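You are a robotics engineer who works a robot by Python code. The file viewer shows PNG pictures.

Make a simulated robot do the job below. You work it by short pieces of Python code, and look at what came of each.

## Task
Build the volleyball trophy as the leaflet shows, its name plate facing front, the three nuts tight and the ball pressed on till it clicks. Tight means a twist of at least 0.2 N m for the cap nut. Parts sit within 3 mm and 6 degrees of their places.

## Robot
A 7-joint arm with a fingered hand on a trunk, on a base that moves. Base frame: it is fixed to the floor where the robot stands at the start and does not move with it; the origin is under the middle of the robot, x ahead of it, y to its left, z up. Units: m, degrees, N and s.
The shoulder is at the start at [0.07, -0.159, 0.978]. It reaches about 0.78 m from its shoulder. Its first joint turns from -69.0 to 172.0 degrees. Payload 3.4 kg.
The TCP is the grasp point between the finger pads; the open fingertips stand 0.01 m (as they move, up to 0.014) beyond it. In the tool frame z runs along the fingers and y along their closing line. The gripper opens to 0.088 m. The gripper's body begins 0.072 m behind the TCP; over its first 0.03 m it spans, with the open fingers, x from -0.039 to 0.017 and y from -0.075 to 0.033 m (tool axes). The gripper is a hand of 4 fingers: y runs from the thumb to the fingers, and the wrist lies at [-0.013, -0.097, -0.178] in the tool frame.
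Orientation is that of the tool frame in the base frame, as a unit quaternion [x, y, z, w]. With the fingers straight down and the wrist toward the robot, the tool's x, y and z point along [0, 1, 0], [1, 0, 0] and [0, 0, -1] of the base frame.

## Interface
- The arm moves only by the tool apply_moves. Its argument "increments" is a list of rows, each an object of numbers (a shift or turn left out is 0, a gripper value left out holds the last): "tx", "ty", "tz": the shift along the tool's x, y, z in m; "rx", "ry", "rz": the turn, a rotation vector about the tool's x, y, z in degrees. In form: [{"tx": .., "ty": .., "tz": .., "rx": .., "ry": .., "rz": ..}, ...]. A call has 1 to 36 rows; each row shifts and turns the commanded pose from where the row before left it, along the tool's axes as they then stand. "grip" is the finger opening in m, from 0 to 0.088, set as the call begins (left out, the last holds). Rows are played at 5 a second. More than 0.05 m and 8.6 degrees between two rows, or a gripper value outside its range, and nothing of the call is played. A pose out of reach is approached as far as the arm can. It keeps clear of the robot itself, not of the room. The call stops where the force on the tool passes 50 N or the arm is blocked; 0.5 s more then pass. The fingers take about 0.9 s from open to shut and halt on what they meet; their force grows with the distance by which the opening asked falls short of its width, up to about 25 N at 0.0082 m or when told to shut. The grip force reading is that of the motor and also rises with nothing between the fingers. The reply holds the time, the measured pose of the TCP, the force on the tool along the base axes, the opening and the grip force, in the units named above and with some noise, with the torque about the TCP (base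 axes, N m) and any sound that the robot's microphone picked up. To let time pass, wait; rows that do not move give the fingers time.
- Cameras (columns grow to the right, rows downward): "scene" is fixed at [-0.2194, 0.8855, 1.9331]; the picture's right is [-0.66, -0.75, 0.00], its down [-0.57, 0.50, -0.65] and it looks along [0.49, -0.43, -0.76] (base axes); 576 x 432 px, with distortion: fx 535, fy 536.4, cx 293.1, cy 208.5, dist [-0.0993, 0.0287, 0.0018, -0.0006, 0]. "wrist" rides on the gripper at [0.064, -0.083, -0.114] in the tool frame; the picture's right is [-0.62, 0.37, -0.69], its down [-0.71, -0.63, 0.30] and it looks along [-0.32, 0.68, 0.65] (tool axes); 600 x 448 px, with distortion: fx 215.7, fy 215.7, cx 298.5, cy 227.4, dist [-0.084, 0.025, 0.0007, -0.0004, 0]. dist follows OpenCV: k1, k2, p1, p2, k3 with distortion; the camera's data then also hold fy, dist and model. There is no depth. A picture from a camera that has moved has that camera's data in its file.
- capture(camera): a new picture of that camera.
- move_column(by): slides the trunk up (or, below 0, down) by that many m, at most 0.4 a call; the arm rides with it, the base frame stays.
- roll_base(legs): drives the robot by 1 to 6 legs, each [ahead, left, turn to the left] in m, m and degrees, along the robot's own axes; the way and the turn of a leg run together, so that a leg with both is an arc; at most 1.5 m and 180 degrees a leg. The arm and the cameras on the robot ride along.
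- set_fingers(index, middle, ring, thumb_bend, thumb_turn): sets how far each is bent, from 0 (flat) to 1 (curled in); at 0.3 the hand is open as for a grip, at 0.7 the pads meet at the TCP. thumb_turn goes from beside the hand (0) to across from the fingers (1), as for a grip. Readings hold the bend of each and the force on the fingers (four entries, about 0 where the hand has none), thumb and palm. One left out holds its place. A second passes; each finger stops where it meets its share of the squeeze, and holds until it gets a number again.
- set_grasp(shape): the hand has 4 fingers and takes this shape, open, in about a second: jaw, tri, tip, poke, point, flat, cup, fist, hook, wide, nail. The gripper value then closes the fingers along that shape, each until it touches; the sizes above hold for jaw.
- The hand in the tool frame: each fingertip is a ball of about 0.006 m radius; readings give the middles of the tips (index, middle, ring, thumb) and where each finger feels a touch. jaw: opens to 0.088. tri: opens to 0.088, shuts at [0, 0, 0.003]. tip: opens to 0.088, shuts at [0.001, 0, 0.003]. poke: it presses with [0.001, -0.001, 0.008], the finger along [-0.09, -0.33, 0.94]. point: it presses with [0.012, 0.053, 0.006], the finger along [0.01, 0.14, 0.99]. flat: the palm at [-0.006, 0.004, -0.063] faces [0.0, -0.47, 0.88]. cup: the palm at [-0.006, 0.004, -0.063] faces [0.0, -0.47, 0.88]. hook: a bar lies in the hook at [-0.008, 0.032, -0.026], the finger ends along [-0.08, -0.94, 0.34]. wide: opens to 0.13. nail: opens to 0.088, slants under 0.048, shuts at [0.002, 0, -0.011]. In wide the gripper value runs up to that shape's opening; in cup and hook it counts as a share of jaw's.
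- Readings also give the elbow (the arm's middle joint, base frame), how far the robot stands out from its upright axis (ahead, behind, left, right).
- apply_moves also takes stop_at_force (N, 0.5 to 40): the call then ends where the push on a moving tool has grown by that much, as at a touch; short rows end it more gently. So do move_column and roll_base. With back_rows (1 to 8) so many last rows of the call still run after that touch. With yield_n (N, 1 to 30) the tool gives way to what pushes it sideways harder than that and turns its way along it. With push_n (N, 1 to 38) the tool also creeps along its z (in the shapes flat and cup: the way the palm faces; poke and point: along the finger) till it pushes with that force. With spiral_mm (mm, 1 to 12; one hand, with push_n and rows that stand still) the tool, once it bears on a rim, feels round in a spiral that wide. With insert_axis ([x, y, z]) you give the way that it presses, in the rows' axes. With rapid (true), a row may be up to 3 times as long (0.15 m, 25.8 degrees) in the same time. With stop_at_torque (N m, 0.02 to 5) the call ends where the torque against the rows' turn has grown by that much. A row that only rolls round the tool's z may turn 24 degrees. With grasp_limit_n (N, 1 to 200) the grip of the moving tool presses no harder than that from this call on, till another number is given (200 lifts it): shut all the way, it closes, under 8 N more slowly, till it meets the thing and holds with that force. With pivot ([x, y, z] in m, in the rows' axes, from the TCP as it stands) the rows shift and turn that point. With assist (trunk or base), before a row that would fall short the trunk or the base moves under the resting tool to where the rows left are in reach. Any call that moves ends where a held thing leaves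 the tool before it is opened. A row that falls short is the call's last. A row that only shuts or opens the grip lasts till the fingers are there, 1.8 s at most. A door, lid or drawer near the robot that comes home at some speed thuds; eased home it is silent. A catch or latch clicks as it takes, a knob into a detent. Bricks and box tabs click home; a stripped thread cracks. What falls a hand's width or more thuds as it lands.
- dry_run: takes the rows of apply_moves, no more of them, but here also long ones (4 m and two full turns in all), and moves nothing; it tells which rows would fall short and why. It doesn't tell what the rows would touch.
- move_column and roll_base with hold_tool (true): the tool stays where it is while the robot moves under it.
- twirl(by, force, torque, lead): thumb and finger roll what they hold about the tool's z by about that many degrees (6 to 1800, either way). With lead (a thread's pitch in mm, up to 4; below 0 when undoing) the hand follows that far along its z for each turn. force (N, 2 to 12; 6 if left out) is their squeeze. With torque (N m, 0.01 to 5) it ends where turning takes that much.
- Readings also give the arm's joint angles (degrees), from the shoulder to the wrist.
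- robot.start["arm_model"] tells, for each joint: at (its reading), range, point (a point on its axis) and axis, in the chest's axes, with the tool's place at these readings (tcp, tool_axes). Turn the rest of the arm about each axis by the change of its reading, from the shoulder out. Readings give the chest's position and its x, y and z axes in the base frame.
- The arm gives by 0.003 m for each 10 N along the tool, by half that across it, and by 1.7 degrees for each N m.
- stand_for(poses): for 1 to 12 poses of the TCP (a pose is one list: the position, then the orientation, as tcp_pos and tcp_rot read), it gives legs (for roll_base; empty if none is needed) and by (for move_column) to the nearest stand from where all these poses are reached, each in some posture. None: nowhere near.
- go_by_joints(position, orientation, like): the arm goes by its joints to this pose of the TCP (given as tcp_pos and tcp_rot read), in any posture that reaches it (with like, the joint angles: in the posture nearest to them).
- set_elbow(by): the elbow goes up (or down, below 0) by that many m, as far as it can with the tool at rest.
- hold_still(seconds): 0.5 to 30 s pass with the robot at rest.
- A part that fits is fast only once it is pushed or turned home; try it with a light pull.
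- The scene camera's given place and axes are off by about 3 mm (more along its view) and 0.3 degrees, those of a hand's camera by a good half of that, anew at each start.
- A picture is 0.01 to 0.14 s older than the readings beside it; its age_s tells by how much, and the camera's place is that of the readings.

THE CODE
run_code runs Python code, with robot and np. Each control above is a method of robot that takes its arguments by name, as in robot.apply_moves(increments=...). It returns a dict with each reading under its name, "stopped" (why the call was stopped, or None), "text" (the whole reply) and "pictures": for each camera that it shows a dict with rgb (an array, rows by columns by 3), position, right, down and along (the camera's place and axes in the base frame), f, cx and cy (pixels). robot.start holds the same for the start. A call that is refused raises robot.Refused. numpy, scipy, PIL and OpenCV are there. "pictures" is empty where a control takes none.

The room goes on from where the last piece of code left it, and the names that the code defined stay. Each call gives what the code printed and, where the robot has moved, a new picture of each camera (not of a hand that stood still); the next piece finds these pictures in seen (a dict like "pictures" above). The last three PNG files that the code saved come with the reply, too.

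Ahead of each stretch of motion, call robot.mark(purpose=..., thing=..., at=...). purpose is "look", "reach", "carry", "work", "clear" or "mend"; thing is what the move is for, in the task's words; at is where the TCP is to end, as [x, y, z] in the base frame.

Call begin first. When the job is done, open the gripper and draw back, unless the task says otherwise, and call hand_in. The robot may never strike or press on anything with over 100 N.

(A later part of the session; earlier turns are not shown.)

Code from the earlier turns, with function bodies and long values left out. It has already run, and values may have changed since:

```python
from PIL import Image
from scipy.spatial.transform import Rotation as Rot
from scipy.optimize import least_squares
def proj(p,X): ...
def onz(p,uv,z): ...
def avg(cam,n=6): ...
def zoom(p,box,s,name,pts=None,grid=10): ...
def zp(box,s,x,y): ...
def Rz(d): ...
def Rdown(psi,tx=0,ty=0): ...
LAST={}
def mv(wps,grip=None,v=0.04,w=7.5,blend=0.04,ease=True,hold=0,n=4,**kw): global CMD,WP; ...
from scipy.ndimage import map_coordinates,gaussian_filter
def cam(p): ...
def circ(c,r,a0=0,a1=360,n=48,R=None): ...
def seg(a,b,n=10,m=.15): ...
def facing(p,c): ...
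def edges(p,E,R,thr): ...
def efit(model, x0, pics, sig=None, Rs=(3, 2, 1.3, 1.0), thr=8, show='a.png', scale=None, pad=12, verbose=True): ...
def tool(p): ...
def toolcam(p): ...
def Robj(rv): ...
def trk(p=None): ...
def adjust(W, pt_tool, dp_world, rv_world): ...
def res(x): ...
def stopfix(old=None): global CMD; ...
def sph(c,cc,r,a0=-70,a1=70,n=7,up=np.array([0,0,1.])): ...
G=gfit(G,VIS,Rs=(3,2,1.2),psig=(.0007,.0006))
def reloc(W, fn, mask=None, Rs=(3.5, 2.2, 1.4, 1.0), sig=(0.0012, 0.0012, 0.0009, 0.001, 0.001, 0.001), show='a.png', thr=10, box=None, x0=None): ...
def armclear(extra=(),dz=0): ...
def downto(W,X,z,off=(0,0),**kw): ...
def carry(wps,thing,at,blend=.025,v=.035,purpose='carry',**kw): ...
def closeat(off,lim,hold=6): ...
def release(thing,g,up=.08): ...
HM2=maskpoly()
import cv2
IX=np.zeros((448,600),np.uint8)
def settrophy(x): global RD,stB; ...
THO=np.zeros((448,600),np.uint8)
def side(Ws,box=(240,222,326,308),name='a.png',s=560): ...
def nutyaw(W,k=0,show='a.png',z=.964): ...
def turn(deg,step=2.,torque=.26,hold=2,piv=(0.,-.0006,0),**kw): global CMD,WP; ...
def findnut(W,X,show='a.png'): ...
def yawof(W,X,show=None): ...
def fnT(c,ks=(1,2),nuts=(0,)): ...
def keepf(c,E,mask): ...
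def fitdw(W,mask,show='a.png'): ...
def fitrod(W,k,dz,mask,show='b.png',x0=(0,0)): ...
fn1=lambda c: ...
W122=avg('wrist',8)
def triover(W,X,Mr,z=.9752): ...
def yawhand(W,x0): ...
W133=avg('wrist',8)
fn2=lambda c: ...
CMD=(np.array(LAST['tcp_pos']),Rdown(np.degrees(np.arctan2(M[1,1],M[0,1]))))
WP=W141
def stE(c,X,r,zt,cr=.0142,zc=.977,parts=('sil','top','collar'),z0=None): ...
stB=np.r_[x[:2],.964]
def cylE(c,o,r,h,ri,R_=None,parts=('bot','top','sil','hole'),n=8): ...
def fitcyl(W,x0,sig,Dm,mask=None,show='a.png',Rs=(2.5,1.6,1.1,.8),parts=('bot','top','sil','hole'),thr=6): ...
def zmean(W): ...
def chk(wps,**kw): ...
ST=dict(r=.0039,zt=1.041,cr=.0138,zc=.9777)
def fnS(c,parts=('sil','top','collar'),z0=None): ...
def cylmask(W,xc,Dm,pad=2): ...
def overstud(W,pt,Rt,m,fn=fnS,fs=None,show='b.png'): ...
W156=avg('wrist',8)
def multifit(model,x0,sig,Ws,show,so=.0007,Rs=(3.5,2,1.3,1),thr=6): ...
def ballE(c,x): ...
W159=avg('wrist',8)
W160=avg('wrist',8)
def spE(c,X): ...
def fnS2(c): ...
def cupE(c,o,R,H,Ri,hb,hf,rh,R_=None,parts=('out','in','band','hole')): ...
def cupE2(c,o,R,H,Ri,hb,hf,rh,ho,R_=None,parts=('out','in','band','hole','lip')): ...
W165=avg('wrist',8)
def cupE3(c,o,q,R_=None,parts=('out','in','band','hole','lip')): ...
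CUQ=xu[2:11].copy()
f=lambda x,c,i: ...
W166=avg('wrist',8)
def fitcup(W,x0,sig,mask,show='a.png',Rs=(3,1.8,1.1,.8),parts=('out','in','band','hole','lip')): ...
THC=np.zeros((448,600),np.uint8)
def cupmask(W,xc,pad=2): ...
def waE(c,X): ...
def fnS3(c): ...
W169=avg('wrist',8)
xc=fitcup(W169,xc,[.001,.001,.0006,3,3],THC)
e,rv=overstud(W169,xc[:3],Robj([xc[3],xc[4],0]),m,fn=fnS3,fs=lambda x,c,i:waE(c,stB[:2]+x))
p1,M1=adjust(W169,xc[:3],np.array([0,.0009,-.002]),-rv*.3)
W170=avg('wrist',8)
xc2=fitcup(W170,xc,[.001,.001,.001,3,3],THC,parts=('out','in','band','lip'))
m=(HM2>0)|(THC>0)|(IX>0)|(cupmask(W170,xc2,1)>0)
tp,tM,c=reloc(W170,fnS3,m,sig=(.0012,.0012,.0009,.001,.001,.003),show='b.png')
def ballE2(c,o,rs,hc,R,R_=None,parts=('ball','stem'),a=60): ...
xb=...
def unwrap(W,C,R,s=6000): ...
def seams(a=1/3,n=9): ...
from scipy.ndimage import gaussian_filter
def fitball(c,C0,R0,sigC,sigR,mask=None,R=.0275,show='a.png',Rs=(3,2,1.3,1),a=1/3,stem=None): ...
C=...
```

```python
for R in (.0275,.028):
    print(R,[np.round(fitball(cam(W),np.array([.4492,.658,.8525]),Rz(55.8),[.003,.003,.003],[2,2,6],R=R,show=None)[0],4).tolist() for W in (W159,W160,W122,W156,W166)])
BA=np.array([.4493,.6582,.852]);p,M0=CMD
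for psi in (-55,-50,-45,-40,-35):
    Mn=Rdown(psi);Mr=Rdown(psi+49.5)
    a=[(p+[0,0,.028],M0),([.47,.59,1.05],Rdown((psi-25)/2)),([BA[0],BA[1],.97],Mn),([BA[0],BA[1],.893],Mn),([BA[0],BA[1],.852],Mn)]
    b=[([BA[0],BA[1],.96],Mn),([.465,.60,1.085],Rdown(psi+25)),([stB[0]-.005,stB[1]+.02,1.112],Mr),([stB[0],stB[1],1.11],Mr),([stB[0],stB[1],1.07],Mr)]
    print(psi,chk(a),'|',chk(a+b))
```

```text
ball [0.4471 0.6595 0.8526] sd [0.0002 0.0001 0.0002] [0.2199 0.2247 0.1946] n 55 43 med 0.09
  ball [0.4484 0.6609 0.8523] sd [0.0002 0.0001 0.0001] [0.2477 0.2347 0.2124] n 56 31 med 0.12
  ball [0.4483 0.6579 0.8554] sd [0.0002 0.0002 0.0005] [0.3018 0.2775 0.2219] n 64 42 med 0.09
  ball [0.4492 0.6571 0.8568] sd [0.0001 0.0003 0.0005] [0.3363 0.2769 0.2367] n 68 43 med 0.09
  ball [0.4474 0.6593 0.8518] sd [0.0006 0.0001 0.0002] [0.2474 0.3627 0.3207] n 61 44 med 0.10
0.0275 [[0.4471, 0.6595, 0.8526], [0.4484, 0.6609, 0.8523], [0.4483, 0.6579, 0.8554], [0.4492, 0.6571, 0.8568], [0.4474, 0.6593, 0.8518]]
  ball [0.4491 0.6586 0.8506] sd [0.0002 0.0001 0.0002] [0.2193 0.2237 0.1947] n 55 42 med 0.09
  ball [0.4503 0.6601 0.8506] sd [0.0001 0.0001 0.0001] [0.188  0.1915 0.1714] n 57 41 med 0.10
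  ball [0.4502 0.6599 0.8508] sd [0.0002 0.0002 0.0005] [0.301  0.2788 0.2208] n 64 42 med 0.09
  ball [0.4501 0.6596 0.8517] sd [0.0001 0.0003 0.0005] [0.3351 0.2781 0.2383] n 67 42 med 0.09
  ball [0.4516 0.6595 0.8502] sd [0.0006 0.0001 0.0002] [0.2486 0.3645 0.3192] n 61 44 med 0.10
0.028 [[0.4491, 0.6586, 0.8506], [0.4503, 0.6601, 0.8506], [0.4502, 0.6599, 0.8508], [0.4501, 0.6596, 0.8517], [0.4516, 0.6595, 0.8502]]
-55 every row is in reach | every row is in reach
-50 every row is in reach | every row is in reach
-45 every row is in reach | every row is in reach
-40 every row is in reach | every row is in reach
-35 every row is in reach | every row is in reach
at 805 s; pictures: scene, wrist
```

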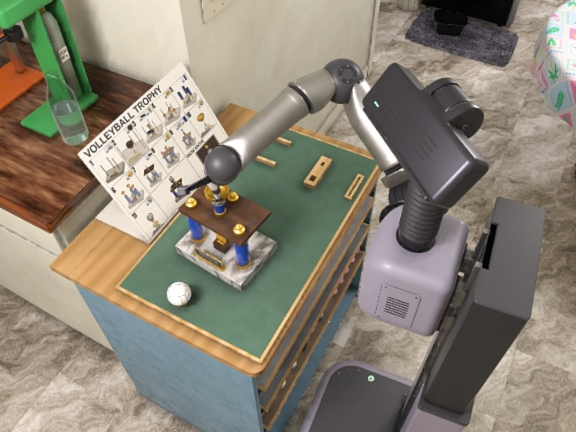

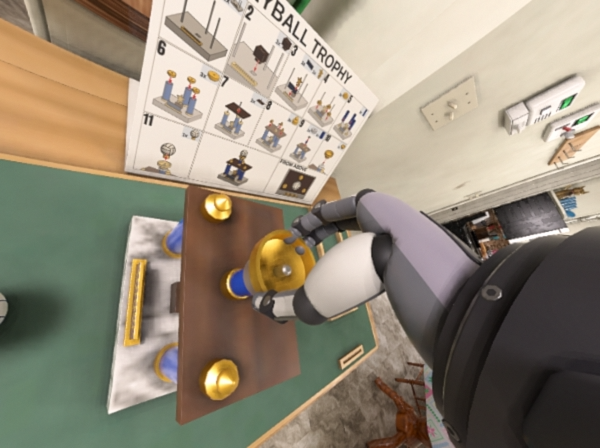

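```python
BA=np.array([.4502,.6595,.851]);RB=.028;HC=.041
p,M0=release('gold cup',.076,up=.03);W171=WP;Mn=Rdown(-45)
wps=[(p+[0,0,.03],M0),([.475,.585,1.06],Rdown(-35)),([BA[0],BA[1],.98],Mn),([BA[0],BA[1],.893],Mn)]
W172=carry(wps,'ball',[BA[0],BA[1],.855],blend=.012,v=.035,purpose='reach');W172=avg('wrist',8);armclear(extra=[np.r_[stB[:2],1.043]])
C,R_=fitball(cam(W172),BA,Rz(55.8),[.003,.003,.001],[1,1,2],R=RB,mask=(THO>0),Rs=(4,3,2,1.3,1));zoom(W171,(220,210,340,330),7,'b.png')
```

```text
t 806.3 p [0.5027 0.4885 1.0385] psi -24.9 z [ 0.015  0.01  -1.   ] F [0.6, 0.1, 0.0] T [-0.04, -0.01, 0.01] w 0.0767 ff 0.0 q [129.  26.  60. 104. -92. -91. 120.] STOP: None
   >> mean force: [0.14, 0.04, 0.69]
   >> joints allow a turn about the tool's z of: [120.0, -250.0]
  tips [[0.0072, 0.044, 0.0042], [-0.0073, 0.0448, 0.0029], [-0.0208, -0.006, -0.0482], [-0.0009, -0.0446, 0.0038]] [0.1, 0.0, 0.0, 0.0, 0.0, 0.0]
t 809.4 p [0.4502 0.6587 0.8935] psi -45.1 z [ 0.001 -0.002 -1.   ] F [0.3, 0.1, -0.1] T [0.01, 0.0, 0.02] w 0.0767 ff 0.0 q [102. -20.  53.  50. -81. -94. 134.] STOP: None
   >> joints allow a turn about the tool's z of: [10.0, -110.0]
  tracking err [ 0.0002 -0.0006  0.0007] [-0.1788  0.0505  0.0343]
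   [[0.0072, 0.044, 0.0042], [-0.0073, 0.0448, 0.0029], [-0.0212, -0.0056, -0.0469], [-0.0009, -0.0446, 0.0038]] [0.0, 0.0, 0.0, 0.1, 0.1, 0.0]
  elbow [0.3231 0.4446 1.1617] wrist [0.3716 0.7194 1.0703] axis to tips [0.263 0.183 0.252 0.189]
  ball [0.45   0.6587 0.8513] sd [0.0001 0.0002 0.0003] [0.2613 0.2545 0.2274] n 52 35 med 0.10
at 809 s; pictures: scene, wrist, a.png, b.png
```

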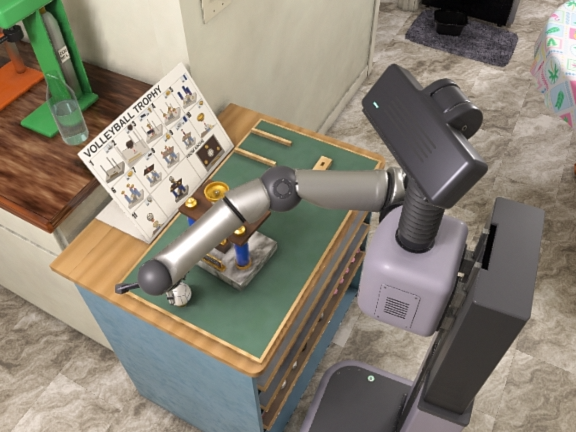

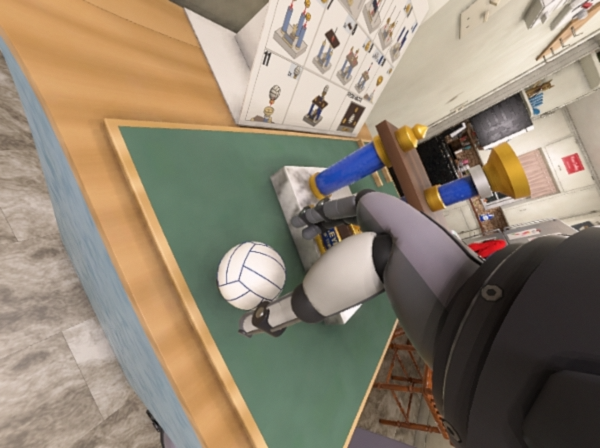

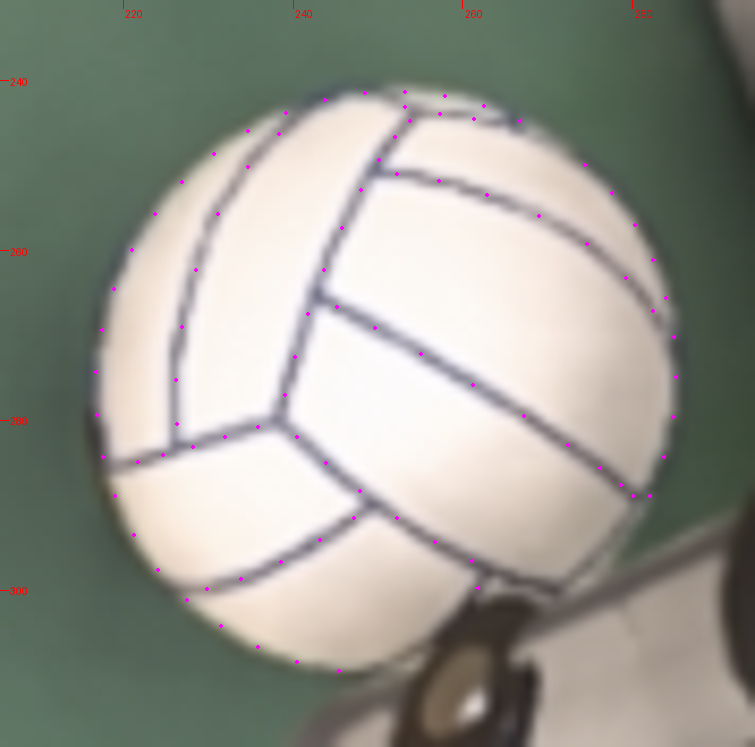

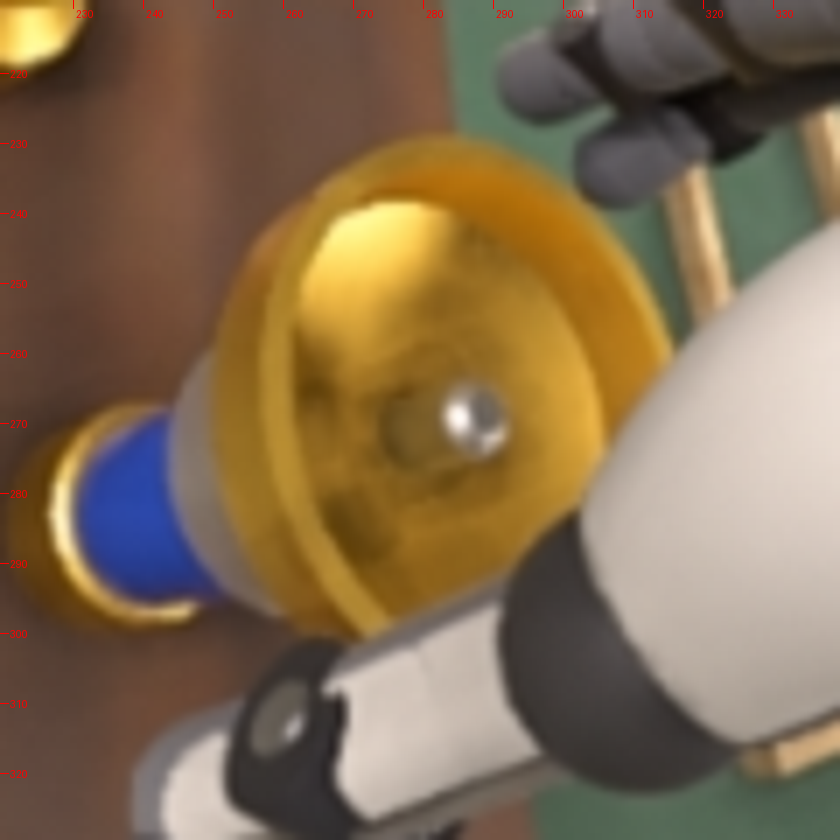

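```python
BA=C.copy();Mn=Rdown(-45)
downto(W172,BA,.8548,off=(0,-.0012),v=.009,stop_at_force=4);stopfix(CMD[1]);W173=avg('wrist',8);trk(W173)
THO2=np.zeros((448,600),np.uint8);cv2.fillPoly(THO2,[np.array([[232,325],[242,308],[262,297],[288,289],[300,275],[312,255],[345,232],[380,230],[385,300],[320,325],[280,335],[245,342]],np.int32)],1)
tp,tM=tool(W173);Cb,Rb=fitball(toolcam(W173),tM.T@(BA-tp),tM.T@Rz(55.8),[.002,.002,.0008],[1,1,1],R=RB,mask=THO2>0)
if abs(Cb[0])<.0025 and abs(Cb[1]+.0012)<.0025:
    W174=closeat([Cb[0]*.9,(Cb[1]+.0012)*.9,0],12,hold=6)
    Cb,Rb=fitball(toolcam(W174),np.array([0,-.0012,Cb[2]]),Rb,[.002,.002,.001],[3,3,3],R=RB,mask=THC>0,show='b.png');tp,tM=tool(W174);print('tilt',np.degrees(np.cross([0,0,1],tM@Rb[:,2])))
```

```text
xy step [ 0.0005 -0.0012]
t 811.7 p [0.452  0.6591 0.8551] psi -45.1 z [-0.001 -0.003 -1.   ] F [0.5, 0.0, 0.3] T [0.0, -0.02, 0.01] w 0.0767 ff 0.1 q [ 94. -21.  53.  46. -86. -92. 135.] STOP: None
   >> joints allow a turn about the tool's z of: [10.0, -110.0]
  tracking err [0.0013 0.0001 0.0005] [-0.0802  0.0811 -0.0311]
  ball [-0.0006 -0.0013  0.0034] sd [0.0001 0.0002 0.0003] [0.233  0.2573 0.2526] n 41 23 med 0.10
t 814.2 p [0.4501 0.6585 0.8564] psi -45.1 z [-0.001 -0.003 -1.   ] F [-0.1, -0.7, -0.3] T [0.01, 0.01, -0.01] w 0.05 ff 12.5 q [ 94. -21.  53.  46. -86. -92. 135.] STOP: None
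   >> mean force: [0.0, -0.07, -0.3]
   >> touch: [[0.0069, 0.0266, 0.0026], [-0.0061, 0.026, 0.003], -, [0.0001, -0.0285, 0.0033]]
   >> joints allow a turn about the tool's z of: [10.0, -110.0]
   [[0.0067, 0.03, 0.0032], [-0.0067, 0.0294, 0.0034], [-0.0214, -0.0058, -0.052], [-0.0006, -0.0334, 0.0037]] [5.9, 5.5, 0.0, 0.1, 11.4, 0.0]
  ball [ 0.001  -0.0009  0.0034] sd [0.0001 0.0003 0.0003] [0.2488 0.2774 0.2729] n 39 23 med 0.09
tilt [-0.8    -0.0426  0.    ]
at 814 s; pictures: scene, wrist, a.png, b.png
```

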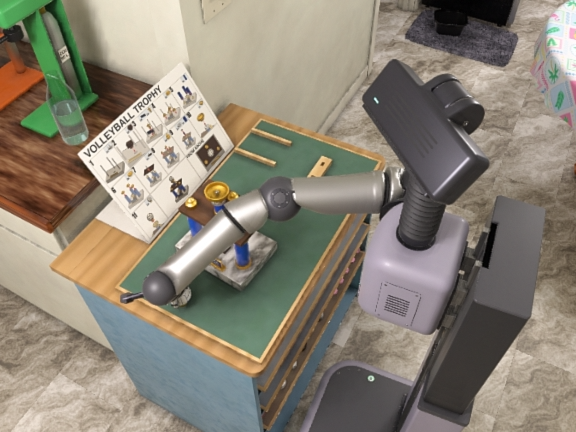

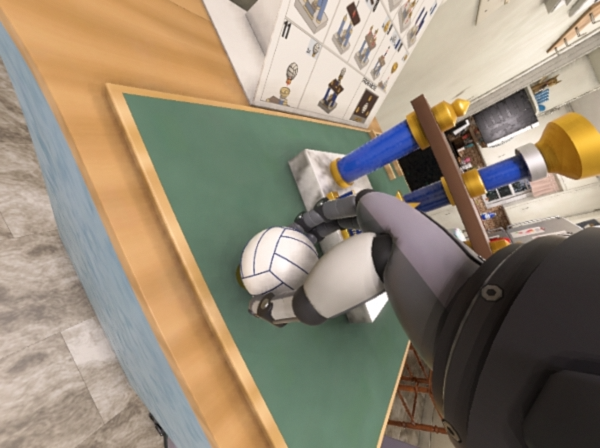

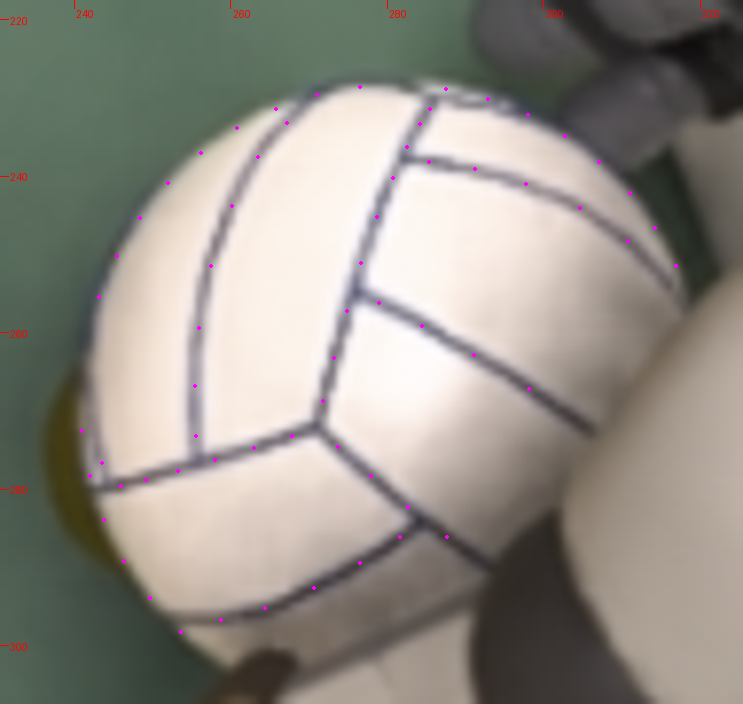

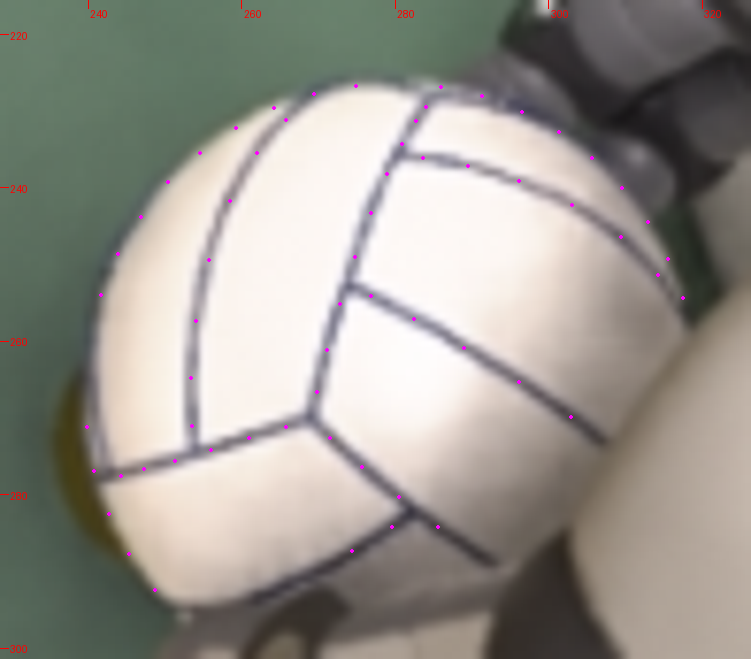

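```python
p,M0=CMD;Mr=Rdown(4.5)
wps=[(p+[0,0,.11],M0),([.465,.60,1.085],Rdown(-22)),([stB[0]-.004,stB[1]+.025,1.114],Mr),([stB[0],stB[1],1.11],Mr),([stB[0],stB[1],1.098],Mr)]
W175=carry(wps,'ball',[stB[0],stB[1],1.073],blend=.012,v=.035);W175=avg('wrist',8);armclear()
Cb,Rb=fitball(toolcam(W175),Cb,Rb,[.002,.002,.001],[4,4,4],R=RB,mask=THC>0,show='a.png',Rs=(4,3,2,1.3,1))
def ballmask(W,Cb,Rb,pad=2):
    tc=toolcam(W);P=np.vstack([sph(tc,Cb,RB,-180,170,36)[:,:3],circ(Cb-Rb[:,2]*HC,.0125,R=Rb)[:,:3]])
    m=np.zeros((448,600),np.uint8);cv2.fillConvexPoly(m,cv2.convexHull(np.round(proj(tc,P)).astype(np.int32)),1)
    return cv2.dilate(m,np.ones((2*pad+1,2*pad+1),np.uint8))
def cuE(c,X,z=1.0197):
    f=facing(c,X);return np.vstack([cupE3(c,[X[0],X[1],z],CUQ,parts=('out','in','lip')),circ([X[0],X[1],1.0097],.017,f-50,f+50,n=8),circ([X[0],X[1],ST['zc']],.012,f-60,f+60,n=8),circ([X[0],X[1],.964],ST['cr'],f-75,f+75,n=12)])
def fnS4(c): return np.vstack([fnS(c,parts=('top',)),cuE(c,stB)])
m=(HM2>0)|(THC>0)|(IX>0)|(ballmask(W175,Cb,Rb,1)>0)
e,rv=overstud(W175,Cb-Rb[:,2]*HC,Rb,m,fn=fnS4,fs=lambda x,c,i:cuE(c,stB[:2]+x))
tp,tM=tool(W175);Rw=tM@Rb;print('seam heading',np.degrees(np.arctan2(Rw[1,0],Rw[0,0])),'want',G['byaw']+90)
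```

```text
t 817.6 p [0.5013 0.4869 1.0982] psi 4.5 z [-0.002  0.004 -1.   ] F [-0.6, 1.0, 0.1] T [-0.01, 0.0, 0.0] w 0.0499 ff 12.3 q [134.  37.  66. 108. -93. -82.  88.] STOP: None
   >> touch: [[0.0071, 0.0262, 0.0034], [-0.0055, 0.0258, 0.0028], -, [-0.0003, -0.029, 0.003]]
   >> joints allow a turn about the tool's z of: [120.0, -170.0]
  tracking err [0.0004 0.0001 0.0017] [0.216  0.1949 0.0307]
   [[0.0067, 0.03, 0.0032], [-0.0067, 0.0294, 0.0034], [-0.0212, -0.0039, -0.0548], [-0.0006, -0.0315, 0.0025]] [6.0, 5.6, 0.0, 0.1, 11.2, 0.1]
  elbow [0.3709 0.175  1.2873] wrist [0.4026 0.4667 1.2764] axis to tips [0.346 0.302 0.321]
  ball [ 0.0013 -0.0006  0.0034] sd [0.0001 0.0003 0.0003] [0.2601 0.2696 0.2839] n 39 25 med 0.11
  reloc [-0.0004 -0.0008 -0.0027 -0.0012 -0.0016  0.0045] sd [0.0002 0.0002 0.0003] n 143 / 235 med 0.30
fit [ 0.0002 -0.0002] 
  sd [0.0001 0.0001] n 72 med 0.16
  rel stud tip [0.0001 0.0011 0.0118] tilt [ 0.1237 -0.7279  0.    ] tcp z 1.0972
seam heading 105.46784961545492 want 105.28484361314959
at 818 s; pictures: scene, wrist, a.png, b.png
```

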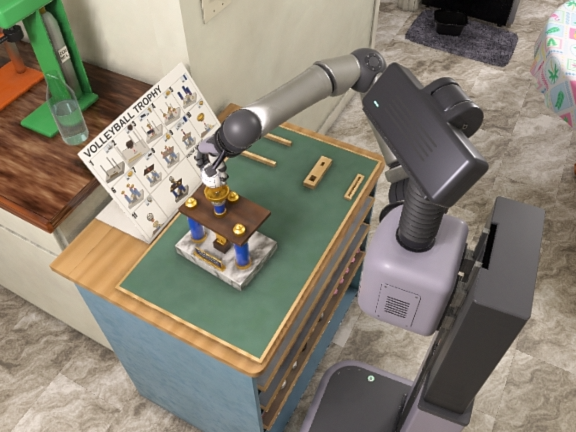

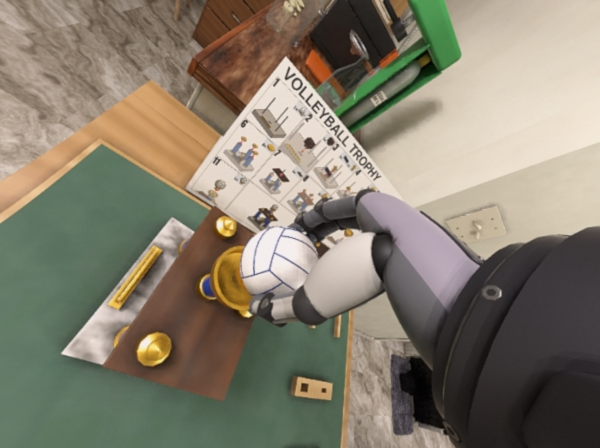

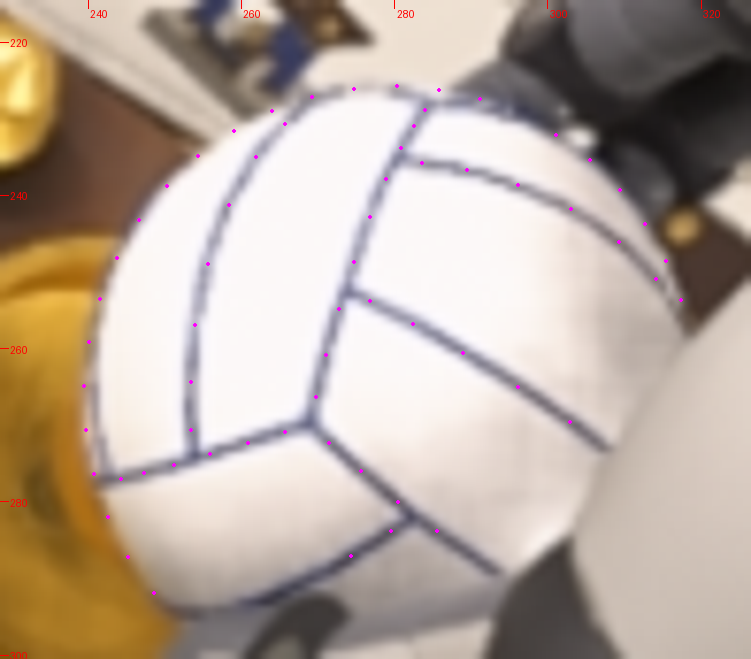

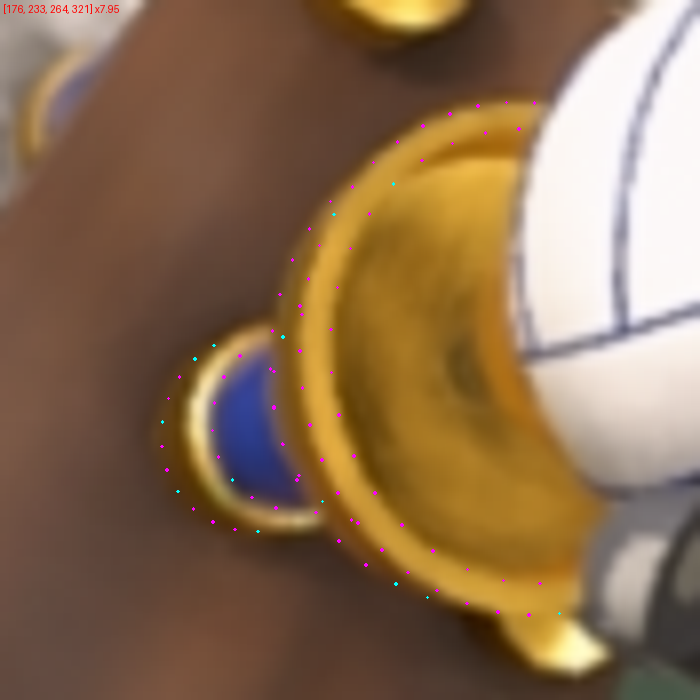

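```python
fnD2=lambda c:fnS(c,parts=('top',))[:-8]
def fnD3(c): return np.vstack([fnD2(c),circ([stB[0],stB[1],.964],ST['cr'],facing(c,stB)-75,facing(c,stB)+75,n=12)])
tp,tM,c=reloc(W171,fnD3,(HM2>0)|(THO>0)|(cupmask(W171,xc2,3)>0),sig=(.0012,.0012,.0009,.001,.001,.003),show=None);print(tp)
f=lambda x,c,i:np.vstack([cupE3(c,x[:3],CUQ,parts=('out','in','band','lip'))]);kp=keepf(c,f(np.r_[stB[:2],1.02],c,0),THO2>0)
x=efit(lambda x,c,i:f(x,c,i)[kp],np.r_[stB[:2],1.02],[c],[.001,.001,.002],Rs=(2.5,1.5,1,.8),thr=6,show='a.png');print(x-np.r_[stB[:2],0])
print('stud tip on z',onz(c,zp((220,210),7,476,418),1.041)-np.r_[stB[:2],0])
# side views: rim and washer heights
for W,nm in ((W172,'b.png'),(W174,'c.png')):
    c=cam(W);X=stB;f0=facing(c,X)
    E=np.vstack([circ([X[0],X[1],1.043],.028,f0-95,f0+95,n=24),circ([X[0],X[1],1.0197],.017,f0-95,f0+95,n=12),circ([X[0],X[1],1.0097],.017,f0-95,f0+95,n=12),circ([X[0],X[1],.9777],.0138,f0-95,f0+95,n=12),circ([X[0],X[1],.964],.0138,f0-95,f0+95,n=12)])
    uv=proj(c,E[:,:3]);lo=uv.min(0)-12;hi=np.minimum(uv.max(0)+12,[600,448]);zoom(W,(*lo,*hi),7,nm,pts=uv,grid=20)
```

```text
reloc [-0.0007 -0.001  -0.0013 -0.     -0.0004 -0.0001] sd [0.0003 0.0002 0.0002] n 77 / 113 med 0.26
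[0.5029 0.4885 1.0378]
fit [0.5001 0.4869 1.0204] 
  sd [0.0004 0.0004 0.0006] n 60 med 0.13
[ 0.0009 -0.0002  1.0204]
stud tip on z [-0.0002  0.0009  1.041 ]
at 818 s; pictures: a.png, b.png, c.png
```

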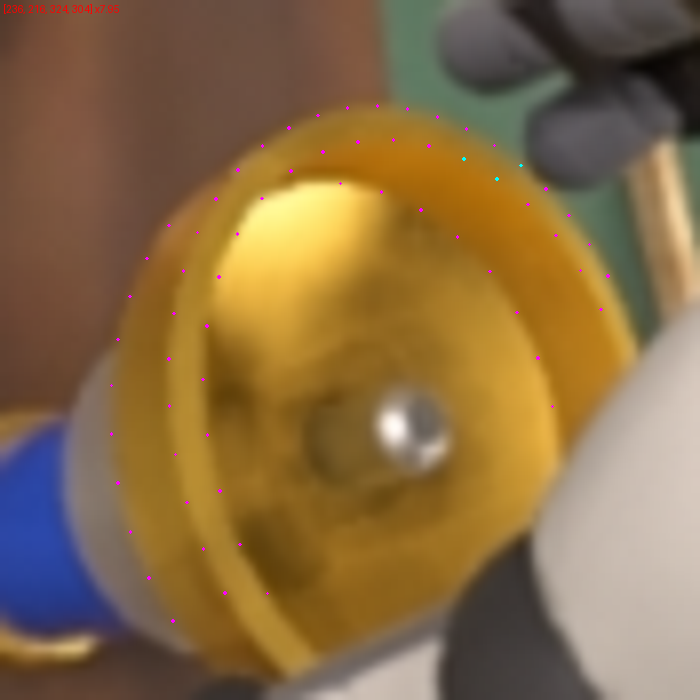

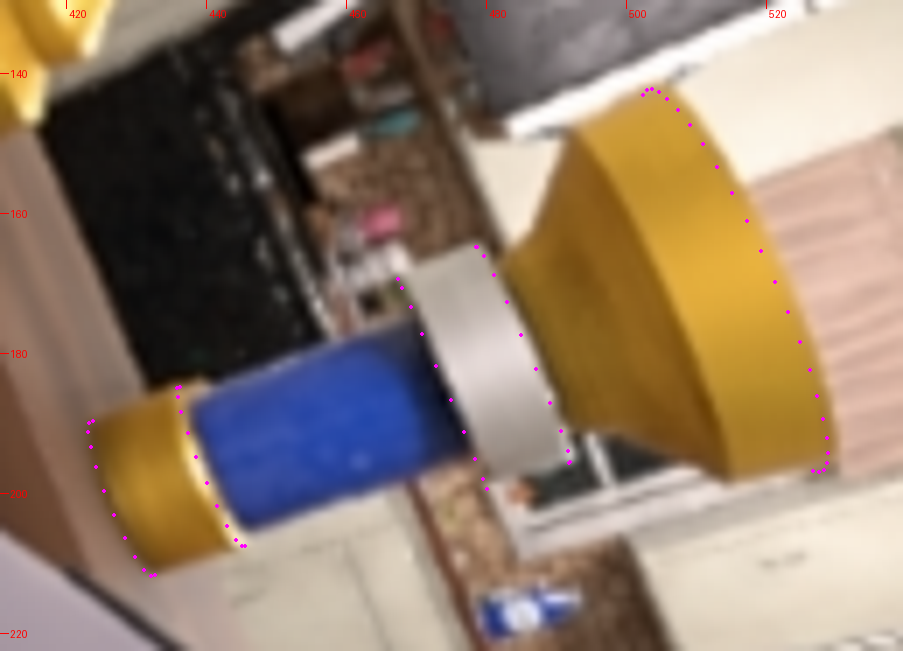

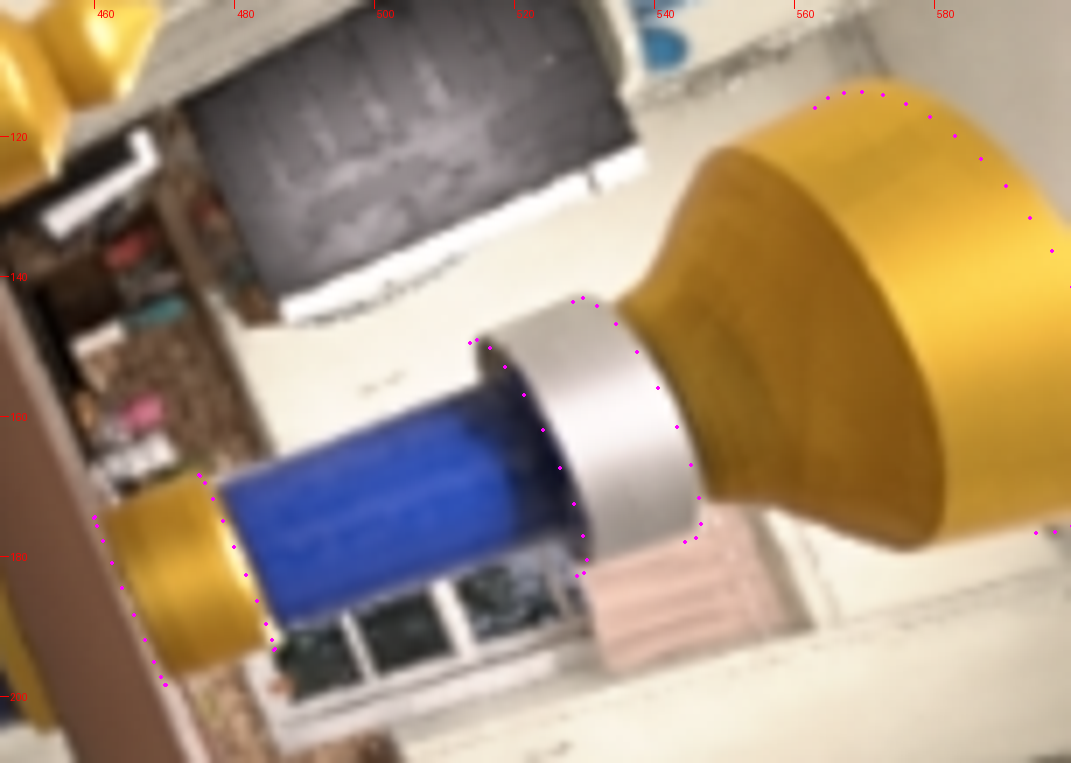

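```python
import inspect
W=avg('wrist',6)
from PIL import Image
Image.fromarray(np.clip(W['rgb'],0,255).astype(np.uint8)).resize((1200,896),Image.LANCZOS).save('a.png')
print(stB,ST,m.shape,m.mean())
```

```text
[0.4992 0.4871 0.964 ] {'r': 0.0039, 'zt': 1.041, 'cr': 0.0138, 'zc': 0.9777} (448, 600) 0.22473214285714285
at 818 s; pictures: a.png
```

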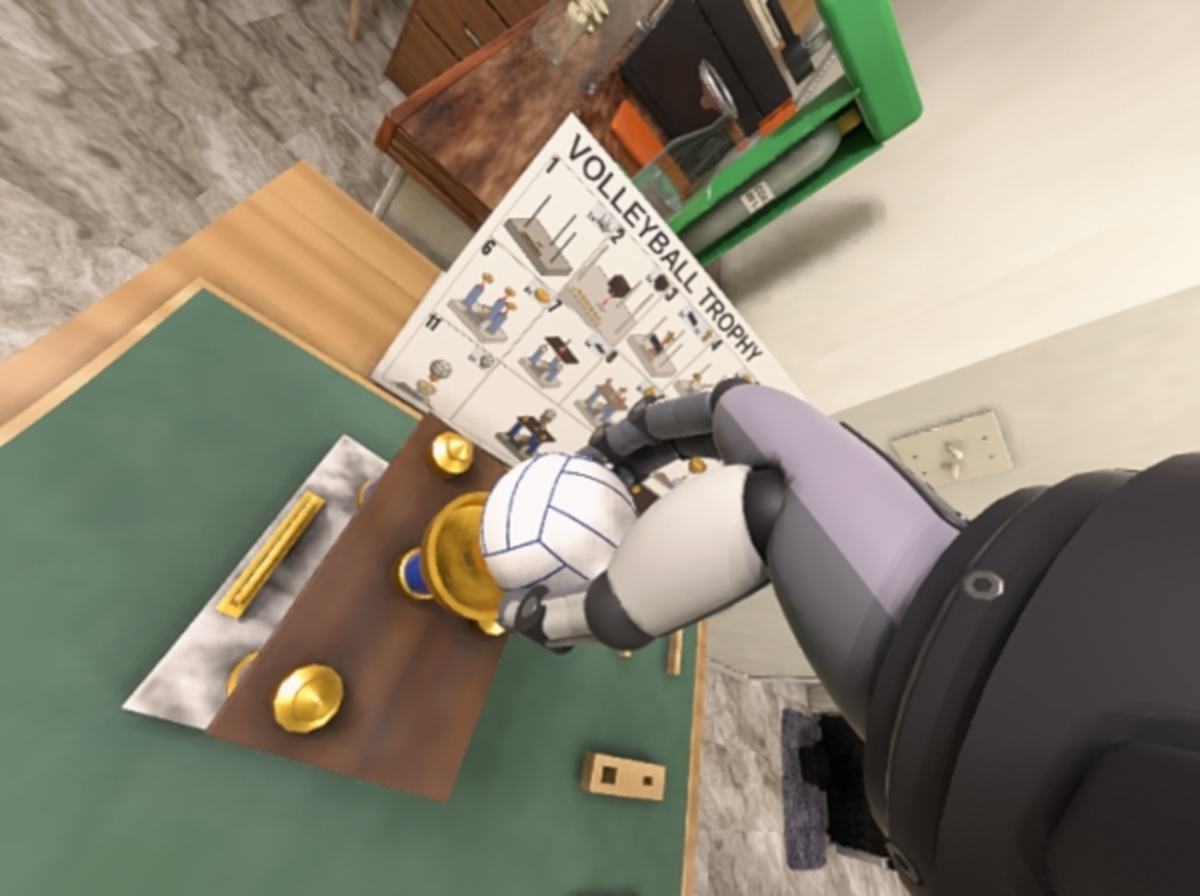

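```python
cuxy=stB[:2]+[.0009,-.0002]
for zc in (1.0197,1.0204,1.0207):
    fn5=lambda c: np.vstack([fnS(c,parts=('top',)),cuE(c,stB[:2]+[.0005,-.0002],z=zc)])
    print(zc)
    e,rv=overstud(W175,Cb-Rb[:,2]*HC,Rb,m,fn=fn5,fs=lambda x,c,i:cuE(c,stB[:2]+x,z=zc),show='b.png')
```

```text
1.0197
  reloc [ 0.     -0.0008 -0.0024 -0.0011 -0.0015  0.0029] sd [0.0002 0.0002 0.0003] n 146 / 235 med 0.27
fit [ 0.0006 -0.0003] 
  sd [0.0001 0.0001] n 71 med 0.16
  rel stud tip [-0.0001  0.0012  0.0121] tilt [ 0.1301 -0.7261  0.    ] tcp z 1.0975
1.0204
  reloc [ 0.0003 -0.0009 -0.0023 -0.0009 -0.0013  0.0025] sd [0.0002 0.0002 0.0003] n 147 / 235 med 0.21
fit [ 0.0006 -0.0003] 
  sd [0.0001 0.0001] n 74 med 0.16
  rel stud tip [0.0002 0.001  0.0122] tilt [ 0.1429 -0.7127  0.    ] tcp z 1.0975
1.0207
  reloc [ 0.0004 -0.001  -0.0023 -0.0008 -0.0012  0.0026] sd [0.0002 0.0002 0.0003] n 147 / 235 med 0.20
fit [ 0.0005 -0.0003] 
  sd [0.0001 0.0001] n 73 med 0.12
  rel stud tip [0.0003 0.001  0.0121] tilt [ 0.1482 -0.7055  0.    ] tcp z 1.0975
at 818 s; pictures: b.png
```

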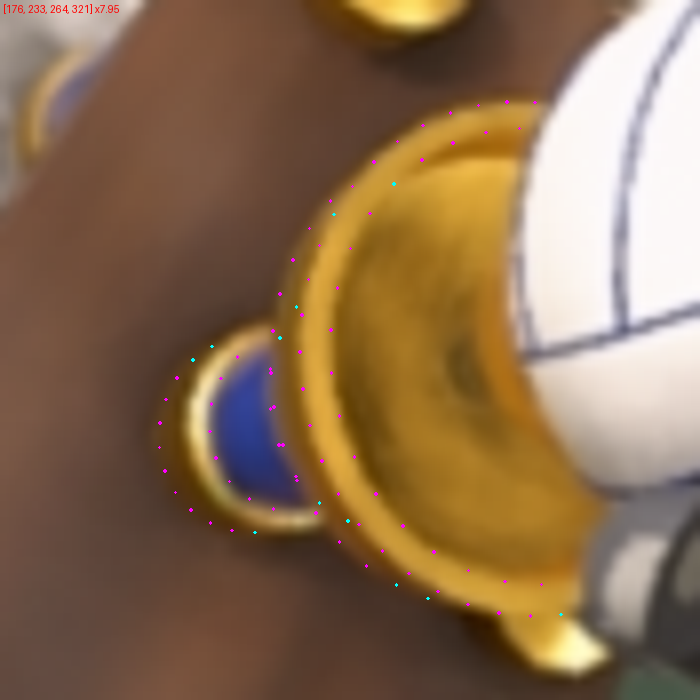

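```python
pt=Cb-Rb[:,2]*HC
p1,M1=adjust(W175,pt,np.array([-.0002,-.0008,-.007]),-rv*.8)
robot.mark(purpose='carry',thing='ball',at=[float(p1[0]),float(p1[1]),1.073])
r=mv([(p1,M1),(p1+[0,0,-.020],M1)],v=.004,blend=.003,stop_at_force=3.5)
stopfix(M1)
W176=WP
print(CMD[0])
```

```text
t 820.0 p [0.4993 0.486  1.0743] psi 4.5 z [-0.007 -0.002 -1.   ] F [-0.2, -0.5, 0.5] T [0.05, -0.02, 0.06] w 0.0429 ff 12.4 q [132.  37.  65. 110. -95. -81.  91.] STOP: stopped in row 9: the force on the tool changed by as much as was asked; the commanded pose now lies on the row's line, as far along as the tool got
   >> touch: [[0.0063, 0.0261, 0.0039], [-0.0053, 0.0268, 0.0069], -, [-0.0006, -0.0279, 0.0024]]
   >> joints allow a turn about the tool's z of: [130.0, -180.0]
   >> heard: snap
   >> stopped in row 9: the force on the tool changed by as much as was asked; the commanded pose now lies on the row's line, as far along as the tool got
  resync [ 0.0006  0.0006 -0.0001] [-0.0867 -0.0852  0.1612] res 0.001
[0.4999 0.4866 1.0742]
at 820 s; pictures: scene, wrist
```

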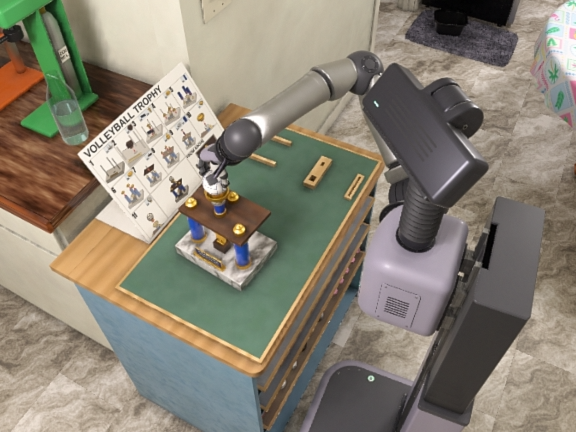

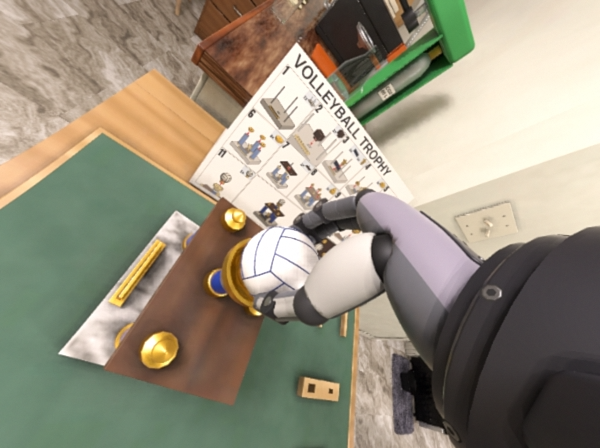

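```python
print(LAST['text'])
W=avg('wrist',8);W176=W
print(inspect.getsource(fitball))
out=fitball(toolcam(W),Cb,Rb,.002,3,R=RB,mask=THC>0)
print(out)
zoom(W,(190,190,360,340),6,'c.png')
```

```text
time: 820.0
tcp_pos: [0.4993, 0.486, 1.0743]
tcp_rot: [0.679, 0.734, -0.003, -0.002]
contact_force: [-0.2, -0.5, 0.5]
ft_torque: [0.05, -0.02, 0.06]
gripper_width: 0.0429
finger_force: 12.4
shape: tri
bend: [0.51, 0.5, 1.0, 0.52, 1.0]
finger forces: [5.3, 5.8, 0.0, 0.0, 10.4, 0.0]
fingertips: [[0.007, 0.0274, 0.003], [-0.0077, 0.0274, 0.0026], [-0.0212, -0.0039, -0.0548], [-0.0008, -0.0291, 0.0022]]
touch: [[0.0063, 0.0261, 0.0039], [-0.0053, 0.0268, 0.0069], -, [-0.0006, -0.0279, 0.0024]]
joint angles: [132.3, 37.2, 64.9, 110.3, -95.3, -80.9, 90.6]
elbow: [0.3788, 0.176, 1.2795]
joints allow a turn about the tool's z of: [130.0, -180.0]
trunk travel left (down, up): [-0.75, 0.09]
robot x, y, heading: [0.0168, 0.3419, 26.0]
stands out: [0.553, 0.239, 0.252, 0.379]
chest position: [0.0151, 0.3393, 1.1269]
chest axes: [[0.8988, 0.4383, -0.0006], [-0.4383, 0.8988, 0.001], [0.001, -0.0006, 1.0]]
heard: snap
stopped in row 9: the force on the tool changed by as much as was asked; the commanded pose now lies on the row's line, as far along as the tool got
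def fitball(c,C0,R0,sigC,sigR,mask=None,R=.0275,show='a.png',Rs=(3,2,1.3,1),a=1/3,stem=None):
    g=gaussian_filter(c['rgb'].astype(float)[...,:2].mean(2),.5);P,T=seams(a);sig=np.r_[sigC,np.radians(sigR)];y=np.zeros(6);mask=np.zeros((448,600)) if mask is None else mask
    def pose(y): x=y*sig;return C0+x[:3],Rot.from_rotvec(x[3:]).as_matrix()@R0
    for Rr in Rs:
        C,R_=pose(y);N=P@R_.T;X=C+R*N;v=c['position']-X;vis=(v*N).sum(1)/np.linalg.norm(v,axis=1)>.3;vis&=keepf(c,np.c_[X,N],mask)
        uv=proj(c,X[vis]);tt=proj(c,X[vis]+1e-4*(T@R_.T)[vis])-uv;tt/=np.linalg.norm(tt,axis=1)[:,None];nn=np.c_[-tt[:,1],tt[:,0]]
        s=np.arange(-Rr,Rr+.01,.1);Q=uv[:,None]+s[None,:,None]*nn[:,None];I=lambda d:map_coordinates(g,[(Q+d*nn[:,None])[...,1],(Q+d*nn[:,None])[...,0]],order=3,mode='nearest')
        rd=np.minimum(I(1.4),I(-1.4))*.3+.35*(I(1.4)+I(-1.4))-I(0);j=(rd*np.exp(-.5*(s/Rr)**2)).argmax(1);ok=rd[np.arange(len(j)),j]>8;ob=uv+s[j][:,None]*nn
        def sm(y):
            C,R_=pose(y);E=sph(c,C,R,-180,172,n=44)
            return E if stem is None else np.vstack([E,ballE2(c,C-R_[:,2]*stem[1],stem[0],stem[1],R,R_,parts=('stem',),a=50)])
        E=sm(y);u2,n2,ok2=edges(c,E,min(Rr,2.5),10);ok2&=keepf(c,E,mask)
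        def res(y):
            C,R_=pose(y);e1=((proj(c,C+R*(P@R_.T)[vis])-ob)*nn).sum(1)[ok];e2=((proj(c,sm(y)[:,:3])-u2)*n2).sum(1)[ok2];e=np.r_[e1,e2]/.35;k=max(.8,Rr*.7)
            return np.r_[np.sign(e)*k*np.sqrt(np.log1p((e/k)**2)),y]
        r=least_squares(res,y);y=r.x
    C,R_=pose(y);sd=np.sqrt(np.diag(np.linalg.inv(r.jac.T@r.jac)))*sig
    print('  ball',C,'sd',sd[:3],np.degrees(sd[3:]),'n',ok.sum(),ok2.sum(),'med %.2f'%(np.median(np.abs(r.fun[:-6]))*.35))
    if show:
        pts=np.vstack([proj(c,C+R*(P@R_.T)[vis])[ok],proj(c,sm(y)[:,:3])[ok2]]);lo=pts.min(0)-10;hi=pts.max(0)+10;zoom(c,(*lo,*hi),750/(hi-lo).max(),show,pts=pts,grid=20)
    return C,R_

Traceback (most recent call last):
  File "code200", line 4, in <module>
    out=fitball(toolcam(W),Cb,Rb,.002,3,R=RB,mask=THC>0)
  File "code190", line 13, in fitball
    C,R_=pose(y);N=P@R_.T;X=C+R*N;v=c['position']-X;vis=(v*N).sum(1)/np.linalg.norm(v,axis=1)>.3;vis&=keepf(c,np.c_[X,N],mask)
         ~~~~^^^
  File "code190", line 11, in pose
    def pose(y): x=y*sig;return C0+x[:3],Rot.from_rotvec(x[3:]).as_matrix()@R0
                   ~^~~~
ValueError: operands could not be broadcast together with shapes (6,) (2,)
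at 820 s; pictures: none, as the robot has not moved
```

```python
Cb2,Rb2=fitball(toolcam(W),Cb,Rb,[.002]*3,[3]*3,R=RB,mask=THC>0,Rs=(4,3,2,1.3,1))
print('in tool',Cb2,Cb2-Cb,np.degrees(Rot.from_matrix(Rb2@Rb.T).as_rotvec()))
m2=np.maximum(m,ballmask(W,Cb2,Rb2))
fn5=lambda c: np.vstack([fnS(c,parts=('top',)),cuE(c,stB[:2]+[.0005,-.0002],z=1.0207)])
e,rv=overstud(W,Cb2-Rb2[:,2]*HC,Rb2,m2,fn=fn5,fs=lambda x,c,i:cuE(c,stB[:2]+x,z=1.0207),show='b.png')
zoom(W,(190,190,360,340),6,'c.png')
```

```text
ball [ 0.0011 -0.0004  0.0034] sd [0.0001 0.0003 0.0003] [0.2406 0.2595 0.2708] n 39 23 med 0.08
in tool [ 0.0011 -0.0004  0.0034] [-0.0002  0.0002  0.    ] [ 0.2019  0.3989 -1.5425]
  reloc [ 0.0004 -0.0014 -0.0015 -0.0011 -0.0012  0.0026] sd [0.0002 0.0002 0.0002] n 123 / 235 med 0.21
fit [ 0.0006 -0.0002] 
  sd [0.0001 0.0001] n 66 med 0.19
  rel stud tip [ 0.0005 -0.0002 -0.0121] tilt [ 0.1049 -0.1408  0.    ] tcp z 1.0733
at 820 s; pictures: a.png, b.png, c.png
```

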